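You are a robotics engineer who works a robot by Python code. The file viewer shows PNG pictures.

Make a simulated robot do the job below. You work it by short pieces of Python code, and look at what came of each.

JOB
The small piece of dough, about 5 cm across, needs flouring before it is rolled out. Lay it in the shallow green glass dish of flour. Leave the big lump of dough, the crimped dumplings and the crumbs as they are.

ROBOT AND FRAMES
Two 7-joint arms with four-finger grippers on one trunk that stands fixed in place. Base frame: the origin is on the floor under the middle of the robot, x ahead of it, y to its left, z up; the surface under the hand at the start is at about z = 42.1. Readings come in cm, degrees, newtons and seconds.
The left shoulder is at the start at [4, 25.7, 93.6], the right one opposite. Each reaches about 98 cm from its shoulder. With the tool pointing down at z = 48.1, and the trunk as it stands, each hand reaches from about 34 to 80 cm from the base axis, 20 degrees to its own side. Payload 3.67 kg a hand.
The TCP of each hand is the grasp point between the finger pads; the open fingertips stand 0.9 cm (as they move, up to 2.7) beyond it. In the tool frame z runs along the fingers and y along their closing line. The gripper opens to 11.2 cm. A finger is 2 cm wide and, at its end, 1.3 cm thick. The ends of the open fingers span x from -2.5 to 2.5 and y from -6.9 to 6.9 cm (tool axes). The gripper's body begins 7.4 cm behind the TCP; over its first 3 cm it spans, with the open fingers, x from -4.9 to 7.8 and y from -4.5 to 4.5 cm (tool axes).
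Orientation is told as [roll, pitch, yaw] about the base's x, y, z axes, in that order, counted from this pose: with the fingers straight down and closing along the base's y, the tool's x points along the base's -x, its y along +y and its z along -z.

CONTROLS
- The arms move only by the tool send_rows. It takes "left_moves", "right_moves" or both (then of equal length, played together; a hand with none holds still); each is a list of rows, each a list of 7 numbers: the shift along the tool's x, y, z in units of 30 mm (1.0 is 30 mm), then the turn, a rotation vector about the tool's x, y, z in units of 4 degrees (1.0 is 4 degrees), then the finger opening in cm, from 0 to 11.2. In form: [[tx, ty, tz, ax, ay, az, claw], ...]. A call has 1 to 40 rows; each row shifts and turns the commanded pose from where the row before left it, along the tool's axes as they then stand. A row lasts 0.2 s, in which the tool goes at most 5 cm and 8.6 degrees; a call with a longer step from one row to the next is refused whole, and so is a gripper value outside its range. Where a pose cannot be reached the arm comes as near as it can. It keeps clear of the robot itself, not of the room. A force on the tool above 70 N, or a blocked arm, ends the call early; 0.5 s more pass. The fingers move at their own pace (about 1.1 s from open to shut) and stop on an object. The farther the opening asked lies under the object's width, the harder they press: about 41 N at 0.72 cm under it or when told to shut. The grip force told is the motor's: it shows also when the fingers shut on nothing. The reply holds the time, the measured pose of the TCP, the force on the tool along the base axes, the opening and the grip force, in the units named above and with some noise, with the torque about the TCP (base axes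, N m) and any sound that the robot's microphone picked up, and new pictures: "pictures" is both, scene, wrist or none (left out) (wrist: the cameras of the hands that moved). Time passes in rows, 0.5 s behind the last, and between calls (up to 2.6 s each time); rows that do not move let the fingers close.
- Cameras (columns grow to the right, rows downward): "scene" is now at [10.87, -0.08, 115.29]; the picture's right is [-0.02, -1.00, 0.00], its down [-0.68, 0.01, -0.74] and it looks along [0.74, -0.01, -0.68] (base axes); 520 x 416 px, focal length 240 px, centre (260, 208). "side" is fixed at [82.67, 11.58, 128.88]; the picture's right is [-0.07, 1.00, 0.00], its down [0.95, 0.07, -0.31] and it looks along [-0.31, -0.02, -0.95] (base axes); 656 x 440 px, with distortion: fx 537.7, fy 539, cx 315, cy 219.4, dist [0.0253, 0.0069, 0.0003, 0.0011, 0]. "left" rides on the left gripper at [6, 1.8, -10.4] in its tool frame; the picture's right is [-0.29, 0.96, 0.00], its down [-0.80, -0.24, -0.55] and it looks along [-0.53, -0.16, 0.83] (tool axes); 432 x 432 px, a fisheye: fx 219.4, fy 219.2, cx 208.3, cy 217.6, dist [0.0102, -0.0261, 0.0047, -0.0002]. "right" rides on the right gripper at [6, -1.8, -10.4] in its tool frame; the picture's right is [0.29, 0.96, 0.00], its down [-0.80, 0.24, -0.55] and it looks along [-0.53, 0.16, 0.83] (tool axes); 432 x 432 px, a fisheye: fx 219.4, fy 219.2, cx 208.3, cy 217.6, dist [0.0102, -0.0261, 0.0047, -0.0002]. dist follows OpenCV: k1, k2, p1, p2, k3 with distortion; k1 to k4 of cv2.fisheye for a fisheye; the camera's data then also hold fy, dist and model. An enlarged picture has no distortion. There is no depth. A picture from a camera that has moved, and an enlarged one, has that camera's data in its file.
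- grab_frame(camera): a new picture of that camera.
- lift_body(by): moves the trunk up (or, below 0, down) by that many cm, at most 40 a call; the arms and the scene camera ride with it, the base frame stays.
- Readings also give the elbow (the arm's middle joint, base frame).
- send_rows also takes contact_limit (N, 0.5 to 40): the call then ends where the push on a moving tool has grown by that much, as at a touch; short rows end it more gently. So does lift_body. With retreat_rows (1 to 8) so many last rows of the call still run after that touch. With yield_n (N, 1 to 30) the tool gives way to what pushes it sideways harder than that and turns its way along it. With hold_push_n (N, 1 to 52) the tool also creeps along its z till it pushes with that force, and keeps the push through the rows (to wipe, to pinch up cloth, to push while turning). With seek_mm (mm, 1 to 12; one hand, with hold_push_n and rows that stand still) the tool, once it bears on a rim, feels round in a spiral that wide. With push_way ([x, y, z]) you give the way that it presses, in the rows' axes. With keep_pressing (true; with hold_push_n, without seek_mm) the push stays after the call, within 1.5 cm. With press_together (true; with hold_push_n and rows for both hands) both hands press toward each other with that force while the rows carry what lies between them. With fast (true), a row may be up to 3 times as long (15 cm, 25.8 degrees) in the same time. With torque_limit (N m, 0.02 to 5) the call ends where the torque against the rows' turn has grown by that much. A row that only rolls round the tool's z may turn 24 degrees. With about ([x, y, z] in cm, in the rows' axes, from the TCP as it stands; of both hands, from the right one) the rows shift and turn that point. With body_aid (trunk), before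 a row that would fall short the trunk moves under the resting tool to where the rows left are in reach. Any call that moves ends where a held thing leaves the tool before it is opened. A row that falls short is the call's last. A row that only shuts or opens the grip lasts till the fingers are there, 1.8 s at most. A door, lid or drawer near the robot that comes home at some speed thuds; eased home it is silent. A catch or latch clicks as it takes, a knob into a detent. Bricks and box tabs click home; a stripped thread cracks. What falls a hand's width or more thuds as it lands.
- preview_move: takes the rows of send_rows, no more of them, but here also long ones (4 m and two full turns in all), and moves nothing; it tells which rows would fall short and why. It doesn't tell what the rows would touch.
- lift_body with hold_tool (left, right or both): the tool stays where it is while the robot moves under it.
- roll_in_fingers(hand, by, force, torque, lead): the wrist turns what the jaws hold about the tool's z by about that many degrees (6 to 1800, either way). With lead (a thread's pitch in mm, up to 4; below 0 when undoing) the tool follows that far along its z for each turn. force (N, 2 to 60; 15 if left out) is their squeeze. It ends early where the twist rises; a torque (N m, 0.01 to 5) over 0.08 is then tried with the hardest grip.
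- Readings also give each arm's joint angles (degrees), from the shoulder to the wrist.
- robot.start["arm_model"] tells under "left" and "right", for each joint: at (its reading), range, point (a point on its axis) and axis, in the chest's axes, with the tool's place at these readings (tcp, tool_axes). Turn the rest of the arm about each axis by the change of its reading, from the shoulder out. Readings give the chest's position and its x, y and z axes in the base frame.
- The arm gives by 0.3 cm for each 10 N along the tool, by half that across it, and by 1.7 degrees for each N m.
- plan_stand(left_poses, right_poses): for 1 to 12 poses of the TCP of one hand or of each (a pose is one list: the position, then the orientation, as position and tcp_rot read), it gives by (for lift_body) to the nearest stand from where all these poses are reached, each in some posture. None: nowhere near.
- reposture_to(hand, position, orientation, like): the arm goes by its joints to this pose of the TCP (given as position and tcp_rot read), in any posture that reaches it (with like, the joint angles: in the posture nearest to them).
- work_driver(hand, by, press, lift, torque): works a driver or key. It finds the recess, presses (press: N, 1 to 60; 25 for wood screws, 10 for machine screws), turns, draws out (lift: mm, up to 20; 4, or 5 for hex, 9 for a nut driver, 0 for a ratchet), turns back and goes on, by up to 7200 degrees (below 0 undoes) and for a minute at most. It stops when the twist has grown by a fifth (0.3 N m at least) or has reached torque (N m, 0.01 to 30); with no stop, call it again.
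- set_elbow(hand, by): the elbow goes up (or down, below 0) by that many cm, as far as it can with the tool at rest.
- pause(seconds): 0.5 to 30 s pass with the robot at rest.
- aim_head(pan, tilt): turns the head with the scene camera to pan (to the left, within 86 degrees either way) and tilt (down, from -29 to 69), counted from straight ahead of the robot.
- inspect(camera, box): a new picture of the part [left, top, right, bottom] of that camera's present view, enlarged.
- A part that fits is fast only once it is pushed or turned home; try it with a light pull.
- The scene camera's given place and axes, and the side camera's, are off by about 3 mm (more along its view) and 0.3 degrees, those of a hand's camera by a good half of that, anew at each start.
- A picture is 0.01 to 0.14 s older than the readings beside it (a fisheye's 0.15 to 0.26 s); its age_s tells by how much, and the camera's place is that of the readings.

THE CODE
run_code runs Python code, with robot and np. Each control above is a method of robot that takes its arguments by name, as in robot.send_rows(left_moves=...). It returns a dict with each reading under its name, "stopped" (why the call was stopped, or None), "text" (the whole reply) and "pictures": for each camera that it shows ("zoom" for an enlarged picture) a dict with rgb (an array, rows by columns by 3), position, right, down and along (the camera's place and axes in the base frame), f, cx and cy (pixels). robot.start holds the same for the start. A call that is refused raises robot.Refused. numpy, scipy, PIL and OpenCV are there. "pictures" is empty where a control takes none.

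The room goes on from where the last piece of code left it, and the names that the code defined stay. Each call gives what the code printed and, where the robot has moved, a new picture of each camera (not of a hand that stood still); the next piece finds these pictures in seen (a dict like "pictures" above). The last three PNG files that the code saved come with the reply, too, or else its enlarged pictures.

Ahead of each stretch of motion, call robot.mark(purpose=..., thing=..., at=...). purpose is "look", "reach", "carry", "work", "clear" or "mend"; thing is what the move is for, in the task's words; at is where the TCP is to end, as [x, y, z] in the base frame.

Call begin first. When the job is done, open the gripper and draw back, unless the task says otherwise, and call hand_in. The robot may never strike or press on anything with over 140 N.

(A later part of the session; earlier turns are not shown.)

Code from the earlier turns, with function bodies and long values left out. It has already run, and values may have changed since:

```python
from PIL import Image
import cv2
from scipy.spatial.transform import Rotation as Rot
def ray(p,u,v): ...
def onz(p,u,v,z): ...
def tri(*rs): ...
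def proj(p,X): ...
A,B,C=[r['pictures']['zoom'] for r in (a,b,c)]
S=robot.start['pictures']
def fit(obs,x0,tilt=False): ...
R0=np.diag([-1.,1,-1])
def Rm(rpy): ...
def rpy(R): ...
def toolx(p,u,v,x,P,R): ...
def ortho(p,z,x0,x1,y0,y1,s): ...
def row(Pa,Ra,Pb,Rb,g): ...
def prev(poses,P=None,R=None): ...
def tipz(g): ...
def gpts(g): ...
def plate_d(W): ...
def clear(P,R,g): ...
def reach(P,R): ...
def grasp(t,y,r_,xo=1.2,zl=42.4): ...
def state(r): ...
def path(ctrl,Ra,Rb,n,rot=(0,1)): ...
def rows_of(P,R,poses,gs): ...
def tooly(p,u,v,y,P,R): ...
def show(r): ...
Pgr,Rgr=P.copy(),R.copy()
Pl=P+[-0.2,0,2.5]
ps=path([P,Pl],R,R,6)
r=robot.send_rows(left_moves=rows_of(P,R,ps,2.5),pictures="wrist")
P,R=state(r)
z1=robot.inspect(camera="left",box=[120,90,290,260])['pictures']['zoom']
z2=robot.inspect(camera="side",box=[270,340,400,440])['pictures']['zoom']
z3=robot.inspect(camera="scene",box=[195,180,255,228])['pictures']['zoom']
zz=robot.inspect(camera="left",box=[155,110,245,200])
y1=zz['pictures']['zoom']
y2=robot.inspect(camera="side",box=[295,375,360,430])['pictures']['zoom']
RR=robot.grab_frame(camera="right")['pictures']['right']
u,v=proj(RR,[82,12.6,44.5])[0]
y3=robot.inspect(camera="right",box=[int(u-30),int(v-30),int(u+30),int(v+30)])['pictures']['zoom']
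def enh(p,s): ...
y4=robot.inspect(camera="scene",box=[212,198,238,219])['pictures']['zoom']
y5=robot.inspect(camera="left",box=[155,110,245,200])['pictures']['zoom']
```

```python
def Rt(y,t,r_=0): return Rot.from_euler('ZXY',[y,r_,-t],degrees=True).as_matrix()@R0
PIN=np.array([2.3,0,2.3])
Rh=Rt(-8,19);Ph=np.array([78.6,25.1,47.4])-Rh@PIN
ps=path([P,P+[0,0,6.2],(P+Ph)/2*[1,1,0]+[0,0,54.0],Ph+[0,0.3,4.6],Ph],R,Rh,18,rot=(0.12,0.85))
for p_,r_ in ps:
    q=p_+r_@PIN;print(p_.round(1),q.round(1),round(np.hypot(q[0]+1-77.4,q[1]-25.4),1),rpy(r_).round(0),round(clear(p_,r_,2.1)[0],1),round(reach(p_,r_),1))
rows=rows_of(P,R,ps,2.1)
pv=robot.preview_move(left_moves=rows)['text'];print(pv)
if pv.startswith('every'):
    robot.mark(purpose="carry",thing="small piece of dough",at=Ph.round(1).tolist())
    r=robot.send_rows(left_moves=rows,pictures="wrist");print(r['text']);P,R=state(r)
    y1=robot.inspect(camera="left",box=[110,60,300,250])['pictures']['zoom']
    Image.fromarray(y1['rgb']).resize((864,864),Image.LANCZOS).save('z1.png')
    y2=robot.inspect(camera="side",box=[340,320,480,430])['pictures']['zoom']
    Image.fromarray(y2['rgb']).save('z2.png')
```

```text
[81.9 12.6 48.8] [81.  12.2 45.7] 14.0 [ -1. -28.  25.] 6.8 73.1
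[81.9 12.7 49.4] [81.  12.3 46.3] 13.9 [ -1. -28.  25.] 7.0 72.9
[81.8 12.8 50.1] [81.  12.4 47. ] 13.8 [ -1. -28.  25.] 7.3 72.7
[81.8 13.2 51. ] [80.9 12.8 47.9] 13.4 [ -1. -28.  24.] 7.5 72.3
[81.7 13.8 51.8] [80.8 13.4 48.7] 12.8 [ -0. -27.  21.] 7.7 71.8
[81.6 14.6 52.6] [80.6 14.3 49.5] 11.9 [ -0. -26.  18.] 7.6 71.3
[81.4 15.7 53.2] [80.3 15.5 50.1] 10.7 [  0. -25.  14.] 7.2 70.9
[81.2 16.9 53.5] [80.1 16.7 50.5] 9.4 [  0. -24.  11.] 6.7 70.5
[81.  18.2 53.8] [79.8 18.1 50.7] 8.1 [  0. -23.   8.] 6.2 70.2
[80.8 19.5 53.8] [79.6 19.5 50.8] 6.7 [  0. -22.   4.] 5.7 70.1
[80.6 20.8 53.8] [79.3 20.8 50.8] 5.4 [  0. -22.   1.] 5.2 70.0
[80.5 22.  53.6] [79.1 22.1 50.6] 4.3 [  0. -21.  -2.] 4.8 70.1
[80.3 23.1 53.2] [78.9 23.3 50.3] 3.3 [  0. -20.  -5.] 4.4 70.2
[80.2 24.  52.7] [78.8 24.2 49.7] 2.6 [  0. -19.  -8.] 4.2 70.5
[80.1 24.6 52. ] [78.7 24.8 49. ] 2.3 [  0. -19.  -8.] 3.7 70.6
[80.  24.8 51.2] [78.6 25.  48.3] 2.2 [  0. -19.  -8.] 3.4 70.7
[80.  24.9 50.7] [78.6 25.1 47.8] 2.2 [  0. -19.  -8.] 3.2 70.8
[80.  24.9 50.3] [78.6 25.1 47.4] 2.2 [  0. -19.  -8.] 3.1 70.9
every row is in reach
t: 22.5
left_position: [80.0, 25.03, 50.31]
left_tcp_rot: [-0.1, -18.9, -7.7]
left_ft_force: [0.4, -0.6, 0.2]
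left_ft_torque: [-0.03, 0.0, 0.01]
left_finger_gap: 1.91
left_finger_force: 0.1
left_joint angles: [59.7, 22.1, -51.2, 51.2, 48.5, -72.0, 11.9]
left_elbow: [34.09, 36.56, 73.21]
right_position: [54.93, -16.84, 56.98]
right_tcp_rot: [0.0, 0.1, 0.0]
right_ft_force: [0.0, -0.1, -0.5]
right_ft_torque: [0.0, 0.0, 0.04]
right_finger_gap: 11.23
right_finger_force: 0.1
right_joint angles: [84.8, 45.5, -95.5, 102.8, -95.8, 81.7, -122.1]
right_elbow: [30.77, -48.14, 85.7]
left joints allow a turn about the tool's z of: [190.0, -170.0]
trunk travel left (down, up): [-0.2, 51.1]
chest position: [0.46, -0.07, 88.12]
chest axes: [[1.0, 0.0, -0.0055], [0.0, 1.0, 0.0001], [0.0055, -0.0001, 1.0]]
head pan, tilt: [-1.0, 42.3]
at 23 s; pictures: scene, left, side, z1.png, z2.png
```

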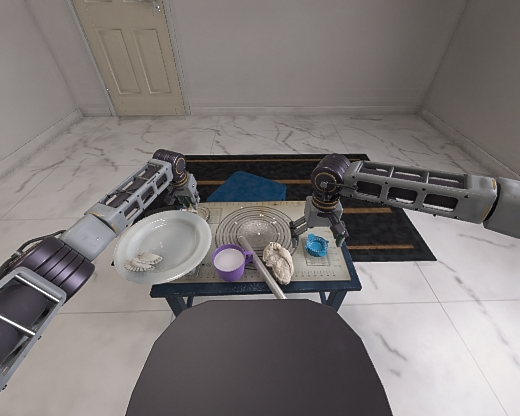

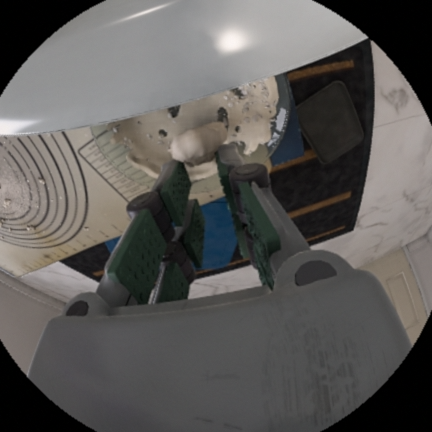

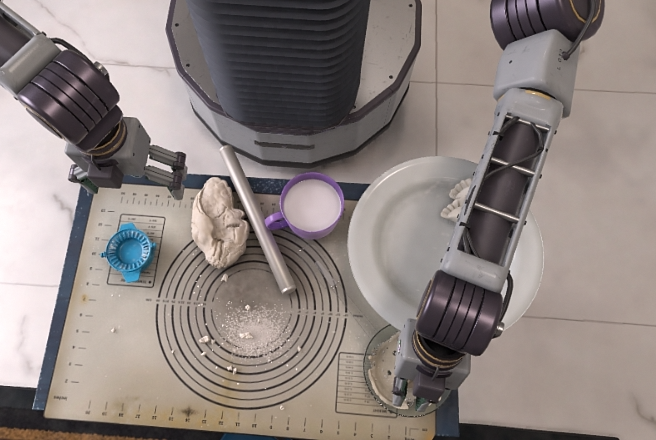

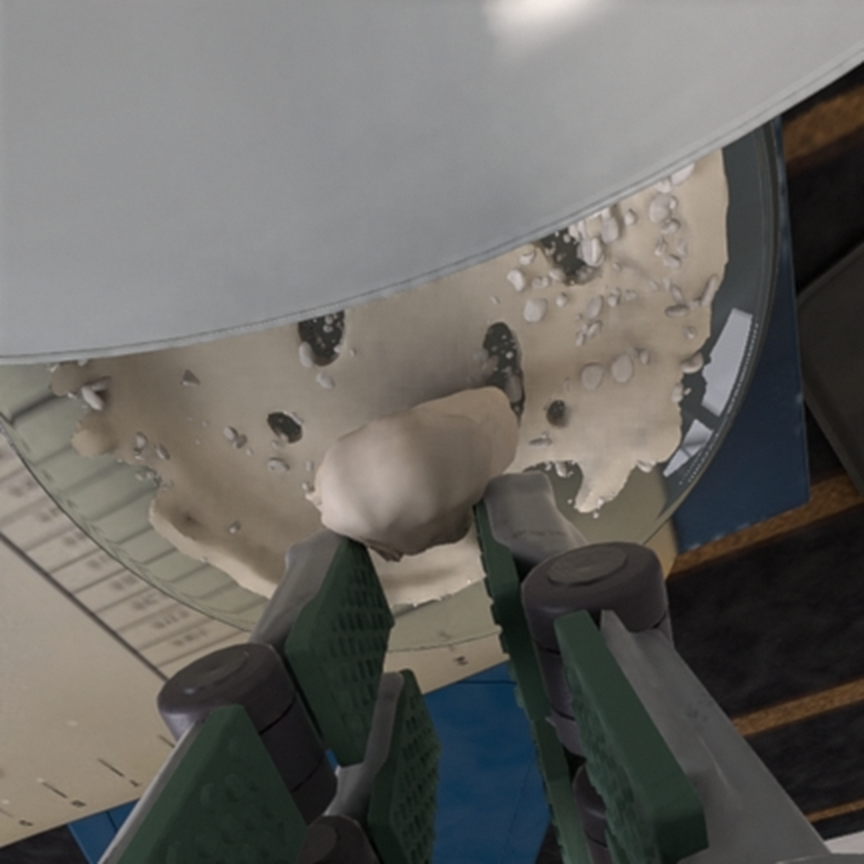

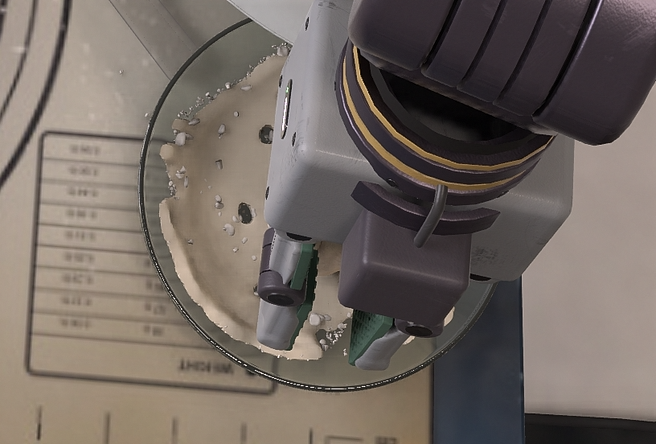

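```python
A2=robot.inspect(camera="side",box=[290,310,470,440])['pictures']['zoom']
y5=robot.inspect(camera="left",box=[150,100,250,200])['pictures']['zoom']
Image.fromarray(np.hstack([ortho(p,43.0,69,87,16,34,28) for p in (A,A2,y1)])).save('o2.png')
Image.fromarray(enh(y5,2)).save('z3.png')
y6=robot.inspect(camera="side",box=[375,350,450,420])['pictures']['zoom']
Image.fromarray(enh(y6,1.5)).save('z2.png')
```

```text
at 23 s; pictures: o2.png, z3.png, z2.png
```

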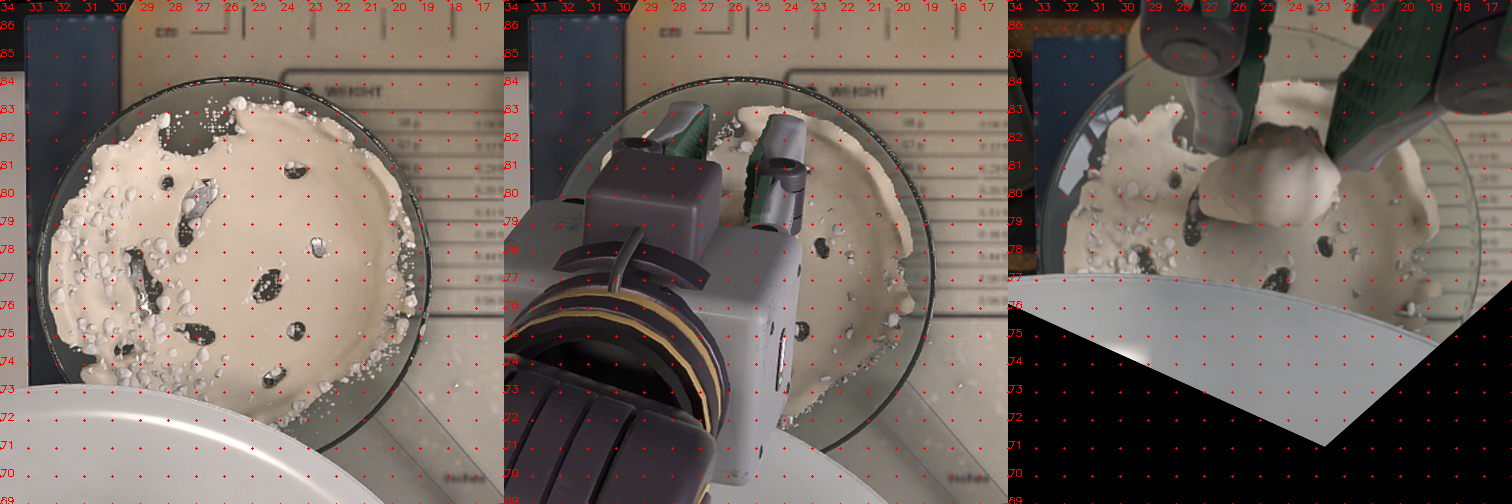

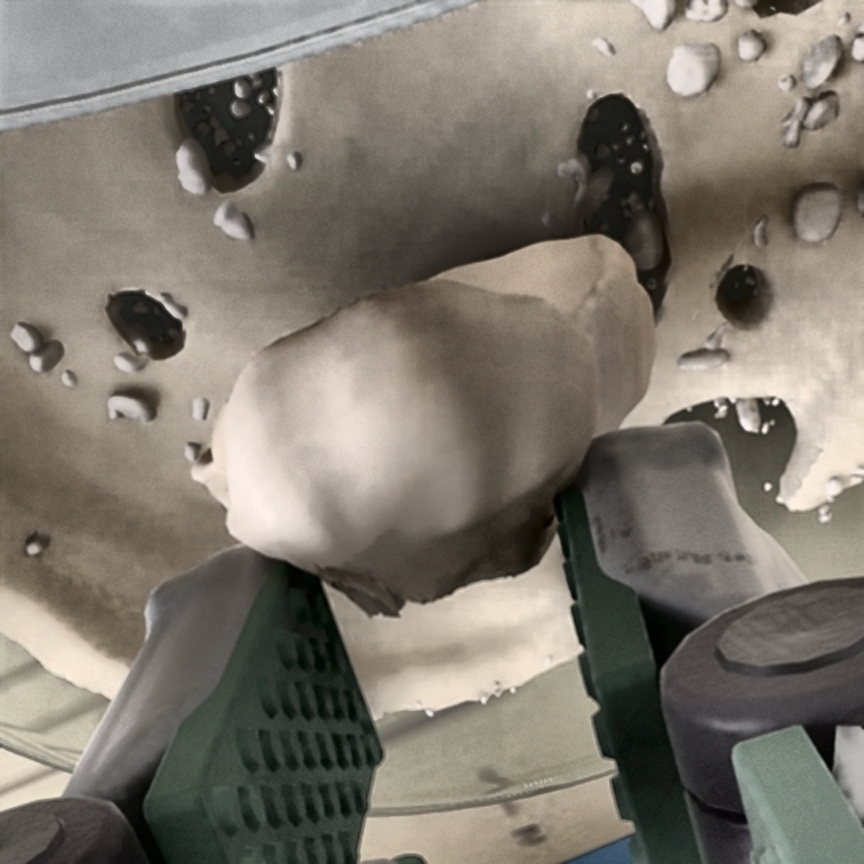

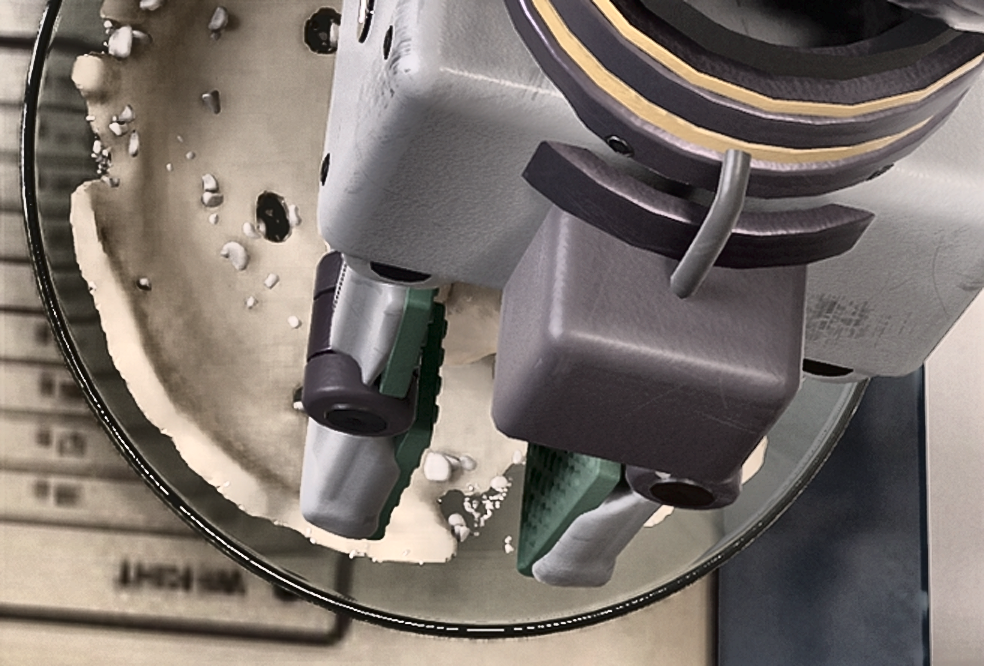

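```python
for uv in [(20,362),(300,316),(560,230),(800,100)]:
    q=onz(y1,uv[0]/2,uv[1]/2,50.7);print(q.round(2),round(np.hypot(q[0]-59.6,q[1]-29.3),2))
Rp=Rt(-8,12);Pp=np.array([76.9,25.1,43.75])-Rp@PIN
ps=path([P,P+[-0.5,0,-0.9],Pp+[0,0,2.0],Pp],R,Rp,10,rot=(0,0.7))
cl=[clear(p_,r_,2.1)[0] for p_,r_ in ps]
for (p_,r_),c_ in zip(ps,cl): print(p_.round(1),(p_+r_@PIN).round(1),round(c_,1),round(reach(p_,r_),1))
print(clear(Pp,Rp,5.0))
rows=rows_of(P,R,ps,2.1)
pv=robot.preview_move(left_moves=rows)['text'];print(pv)
q=onz(y1,150,158,50.7)
if pv.startswith('every') and min(cl)>1.5 and np.hypot(q[0]-59.6,q[1]-29.3)<15.2:
    robot.mark(purpose="carry",thing="small piece of dough",at=Pp.round(1).tolist())
    r=robot.send_rows(left_moves=rows,contact_limit=4,pictures="wrist");show(r);P,R=state(r)
    y1=robot.inspect(camera="left",box=[110,60,300,250])['pictures']['zoom']
    Image.fromarray(y1['rgb']).resize((864,864),Image.LANCZOS).save('z1.png')
    y2=robot.inspect(camera="side",box=[340,320,480,430])['pictures']['zoom']
    Image.fromarray(y2['rgb']).save('z2.png')
```

```text
[73.06 23.54 50.7 ] 14.64
[73.85 26.11 50.7 ] 14.61
[74.24 28.55 50.7 ] 14.65
[74.2  30.61 50.7 ] 14.65
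[79.9 25.  50.1] [78.5 25.2 47.2] 2.9 71.0
[79.7 25.  49.9] [78.2 25.2 47. ] 2.7 71.1
[79.5 25.  49.5] [78.  25.2 46.6] 2.4 71.4
[79.2 25.  49. ] [77.6 25.2 46.2] 2.1 71.6
[79.  24.9 48.5] [77.3 25.2 45.7] 1.9 72.0
[78.8 24.9 48. ] [77.1 25.1 45.2] 1.7 72.4
[78.7 24.9 47.5] [77.  25.1 44.7] 1.6 72.7
[78.7 24.9 47. ] [76.9 25.1 44.3] 1.4 72.7
[78.7 24.9 46.7] [76.9 25.1 43.9] 1.3 72.8
[78.7 24.9 46.5] [76.9 25.1 43.8] 1.3 72.9
(np.float64(1.273571402133365), array([ 2.6       ,  2.47857143, -5.48214561]))
every row is in reach
at 23 s; pictures: scene, side
```

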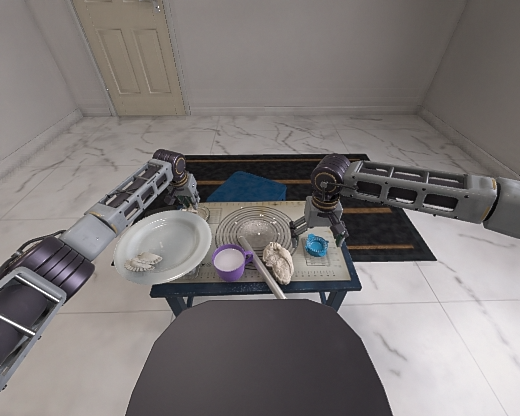

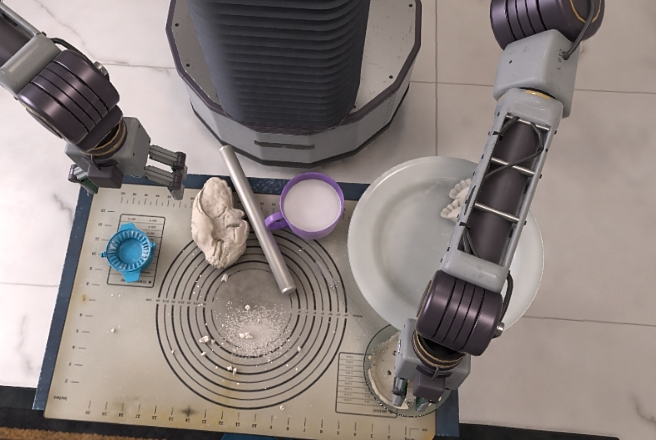

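```python
Rp=Rt(-10,10.5);Pp=np.array([76.9,25.1,43.9])-Rp@PIN
ps=path([P,P+[-0.6,0,-0.8],Pp+[0,0,2.0],Pp],R,Rp,10,rot=(0,0.8))
cl=[clear(p_,r_,2.1)[0] for p_,r_ in ps];print(np.round(cl,2),reach(Pp,Rp))
rows=rows_of(P,R,ps,2.1)
pv=robot.preview_move(left_moves=rows)['text'];print(pv)
if pv.startswith('every') and min(cl)>1.4:
    robot.mark(purpose="carry",thing="small piece of dough",at=Pp.round(1).tolist())
    r=robot.send_rows(left_moves=rows,contact_limit=4,pictures="wrist");show(r);P,R=state(r)
    y1=robot.inspect(camera="left",box=[110,60,300,250])['pictures']['zoom']
    Image.fromarray(y1['rgb']).resize((864,864),Image.LANCZOS).save('z1.png')
    y2=robot.inspect(camera="side",box=[340,320,480,430])['pictures']['zoom']
    Image.fromarray(y2['rgb']).save('z2.png')
```

```text
[2.93 2.74 2.45 2.17 1.97 1.8  1.74 1.63 1.57 1.57] 73.41329612546565
every row is in reach
{'t': 25.1, 'stopped': None, 'left_position': [78.88, 24.56, 46.71], 'left_tcp_rot': [-0.1, -11.0, -10.2], 'left_ft_force': [-0.7, -0.5, 1.5], 'left_finger_gap': 1.91, 'left_finger_force': 0.4}
at 25 s; pictures: scene, left, side, z1.png, z2.png
```

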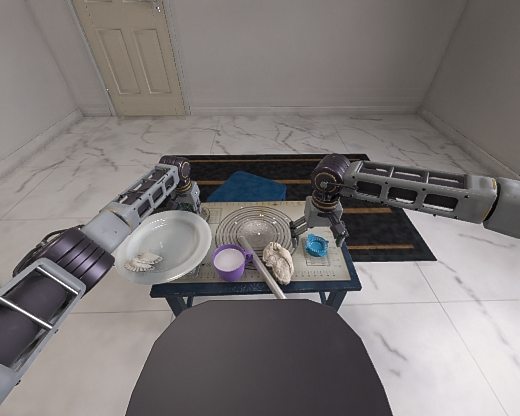

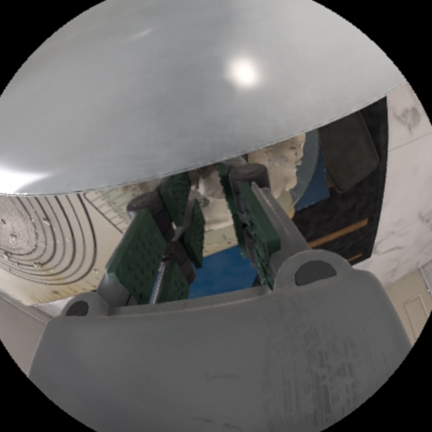

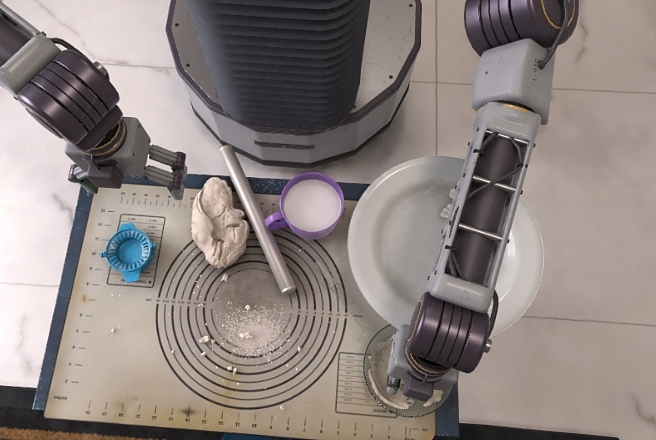

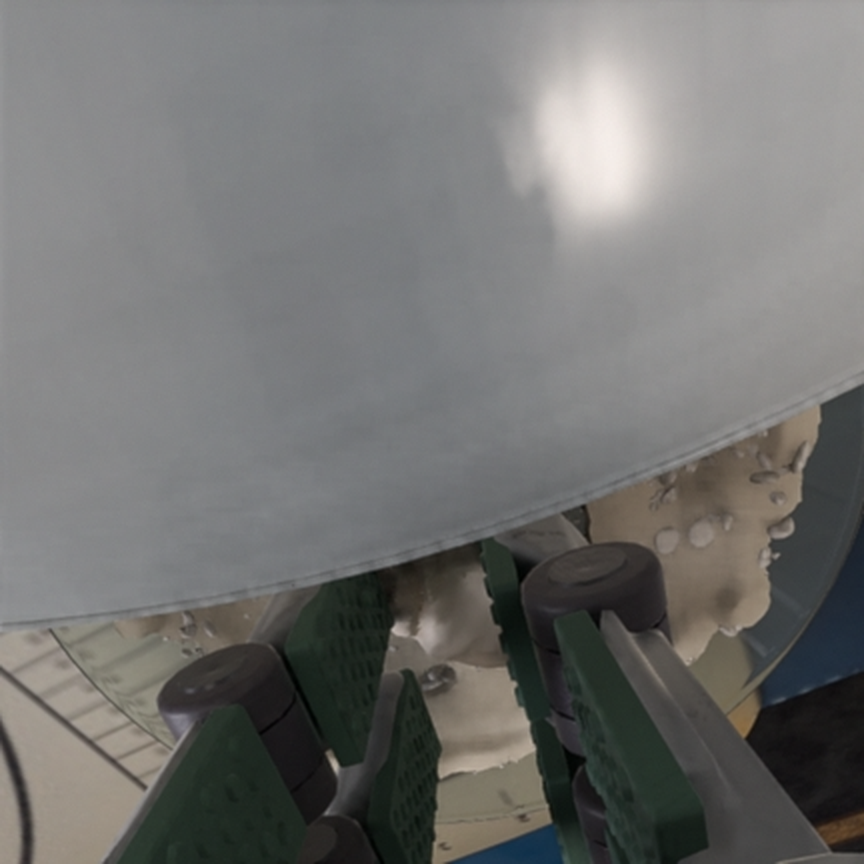

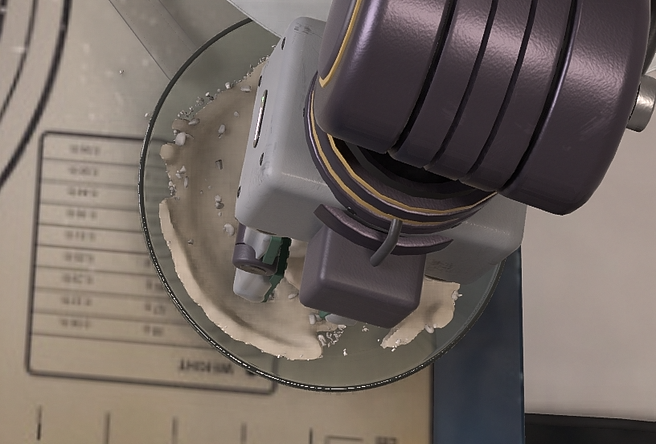

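```python
Pe=np.array([72.5,27.5,63.0]);Re=Rt(-5,10)
robot.mark(purpose="clear",thing="small piece of dough",at=Pe.tolist())
r=robot.send_rows(left_moves=[[0]*6+[g_] for g_ in (3.2,4.6,6.0)],pictures="wrist");show(r);P,R=state(r)
y1=robot.inspect(camera="left",box=[110,90,300,280])['pictures']['zoom']
Image.fromarray(enh(y1,2)).save('z1.png')
y2=robot.inspect(camera="side",box=[340,320,480,430])['pictures']['zoom']
Image.fromarray(y2['rgb']).save('z2.png')
ps=path([P,P+[0,0,10],Pe+[4.5,-2,-2.5],Pe],R,Re,13,rot=(0.3,1))
gs=np.interp(np.arange(13),[0,5,11,12],[6,6,11.2,11.2])
for (p_,r_),g_ in zip(ps,gs): print(p_.round(1),round(g_,1),round(clear(p_,r_,g_)[0],1))
print(robot.preview_move(left_moves=rows_of(P,R,ps,gs))['text'])
```

```text
{'t': 26.7, 'stopped': None, 'left_position': [78.89, 24.67, 46.57], 'left_tcp_rot': [-0.1, -10.5, -10.3], 'left_ft_force': [-0.3, -0.2, -0.1], 'left_finger_gap': 5.97, 'left_finger_force': 0.1}
[78.9 24.7 47.2] 6.0 1.9
[78.9 24.7 48.2] 6.0 2.2
[78.8 24.7 49.6] 6.0 2.3
[78.7 24.7 51.2] 6.0 2.5
[78.5 24.8 53.1] 6.0 2.6
[78.2 25.  55. ] 6.0 2.7
[77.6 25.2 56.9] 6.9 3.8
[76.9 25.6 58.7] 7.7 5.4
[75.9 26.  60.2] 8.6 7.0
[74.8 26.5 61.4] 9.5 8.5
[73.8 26.9 62.2] 10.3 9.6
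[73.  27.3 62.7] 11.2 10.6
[72.5 27.5 63. ] 11.2 10.9
every row is in reach
at 27 s; pictures: scene, left, side, z1.png, z2.png
```

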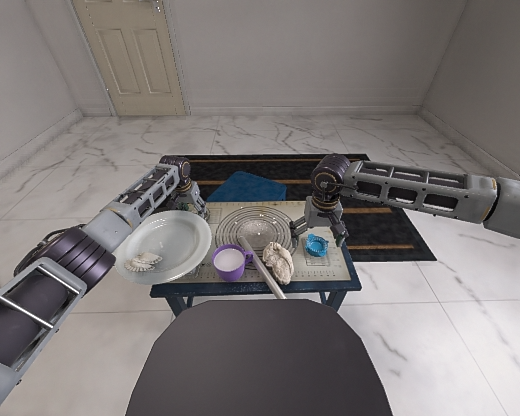

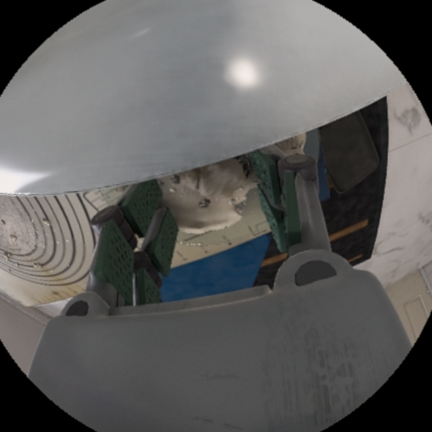

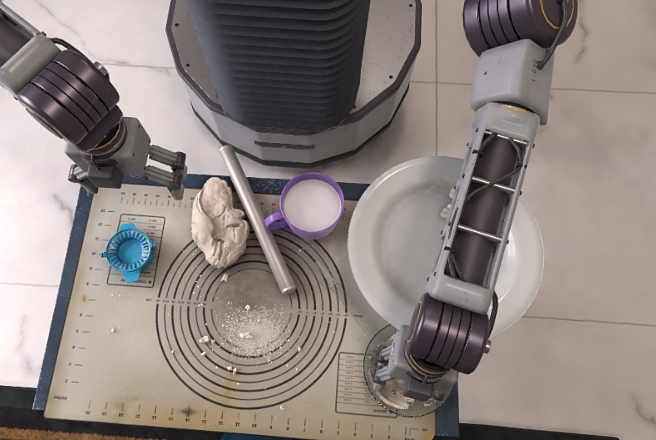

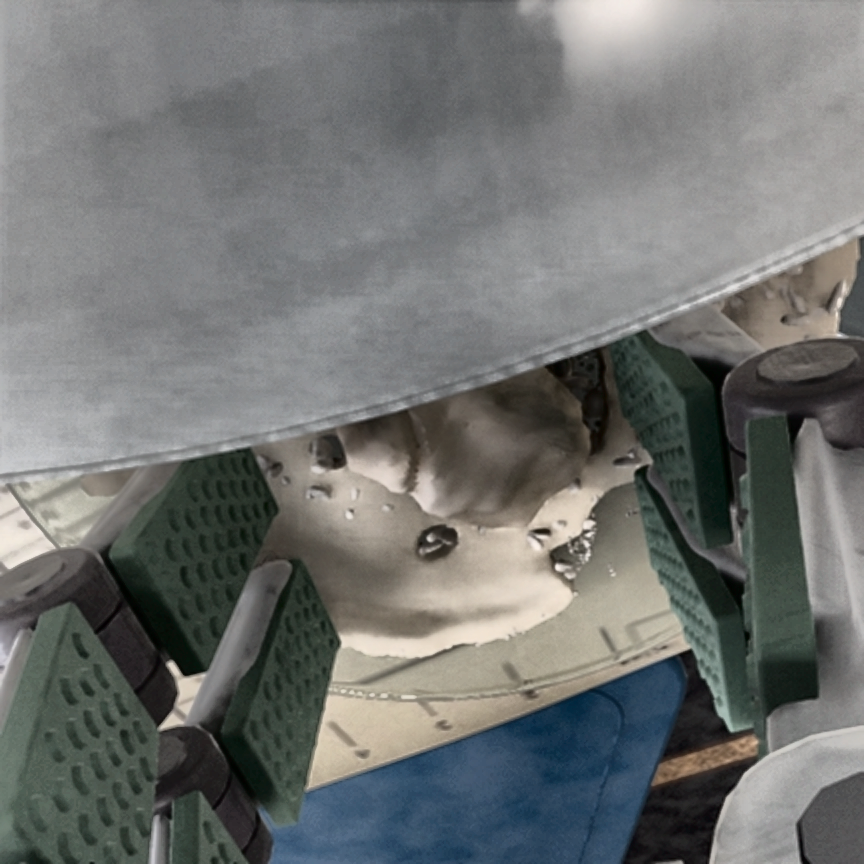

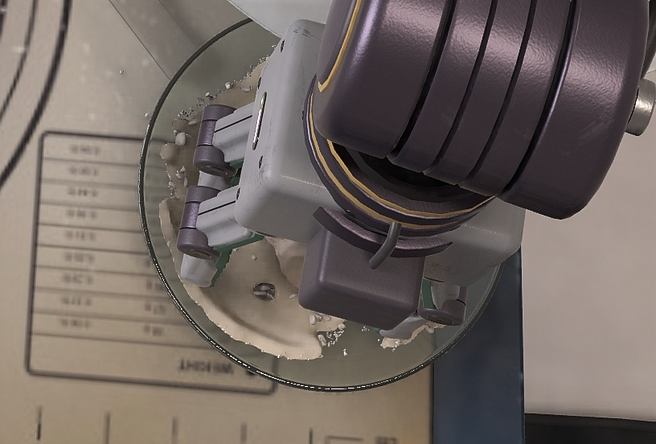

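```python
robot.mark(purpose="clear",thing="small piece of dough",at=Pe.tolist())
r=robot.send_rows(left_moves=rows_of(P,R,ps,gs),pictures="wrist");show(r);P,R=state(r)
A3=robot.inspect(camera="side",box=[290,310,470,440])['pictures']['zoom']
Image.fromarray(np.hstack([A['rgb'],A3['rgb']])).save('z1.png')
S2=robot.grab_frame(camera="side")['pictures']['side']
Image.fromarray(np.hstack([S['side']['rgb'],S2['rgb']])).save('z2.png')
```

```text
{'t': 30.0, 'stopped': None, 'left_position': [72.35, 27.63, 62.92], 'left_tcp_rot': [-0.2, -10.1, -4.8], 'left_ft_force': [-0.1, -0.5, -0.3], 'left_finger_gap': 11.14, 'left_finger_force': 0.0}
at 30 s; pictures: scene, left, side, z1.png, z2.png
```

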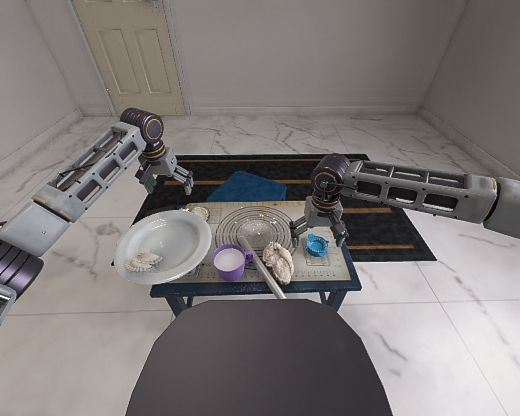

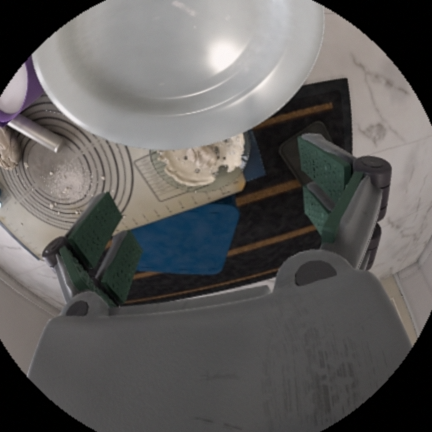

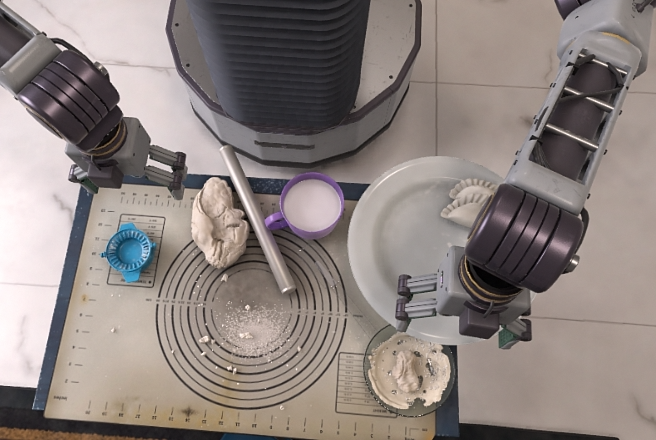

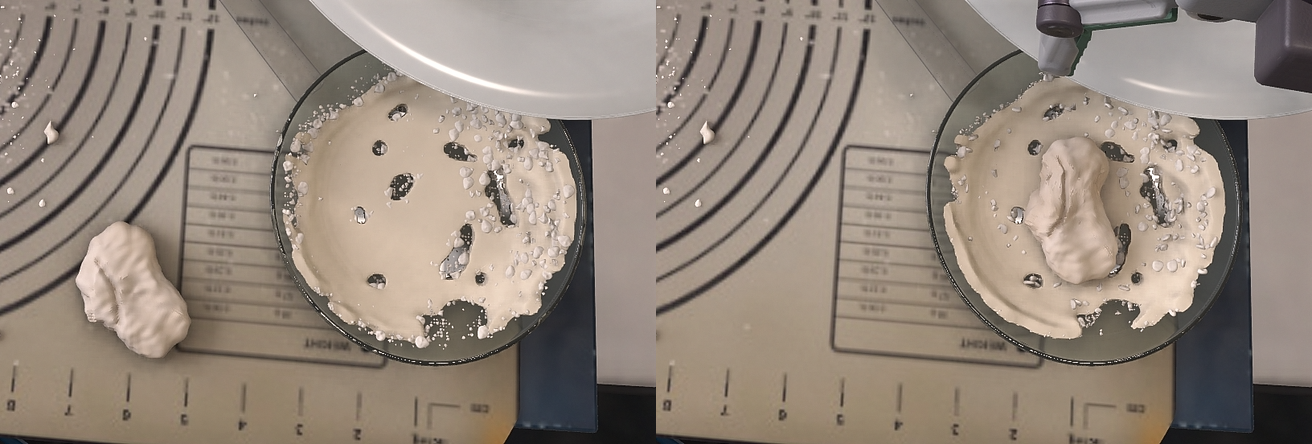

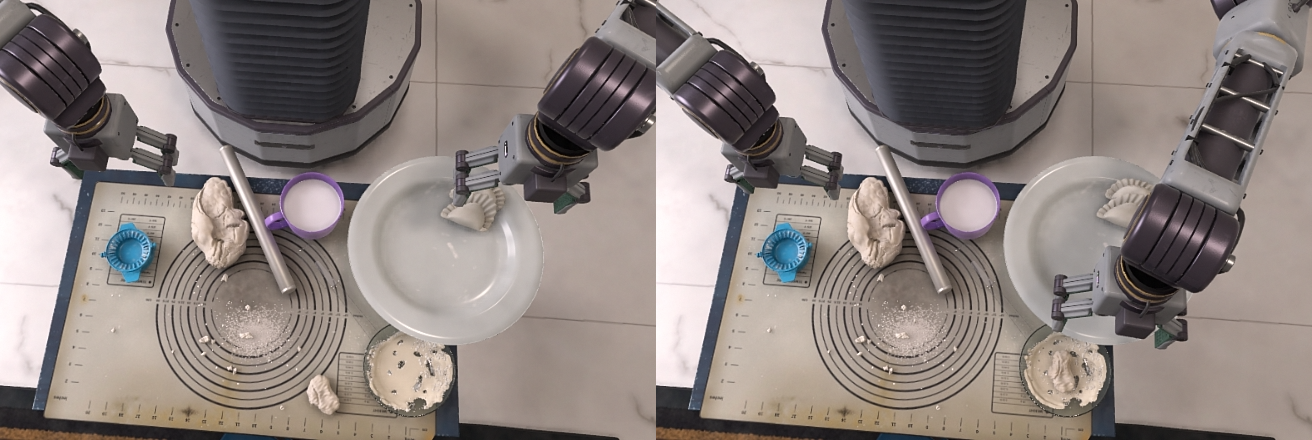

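Request:
hand_in()

```text
Handed in.
```

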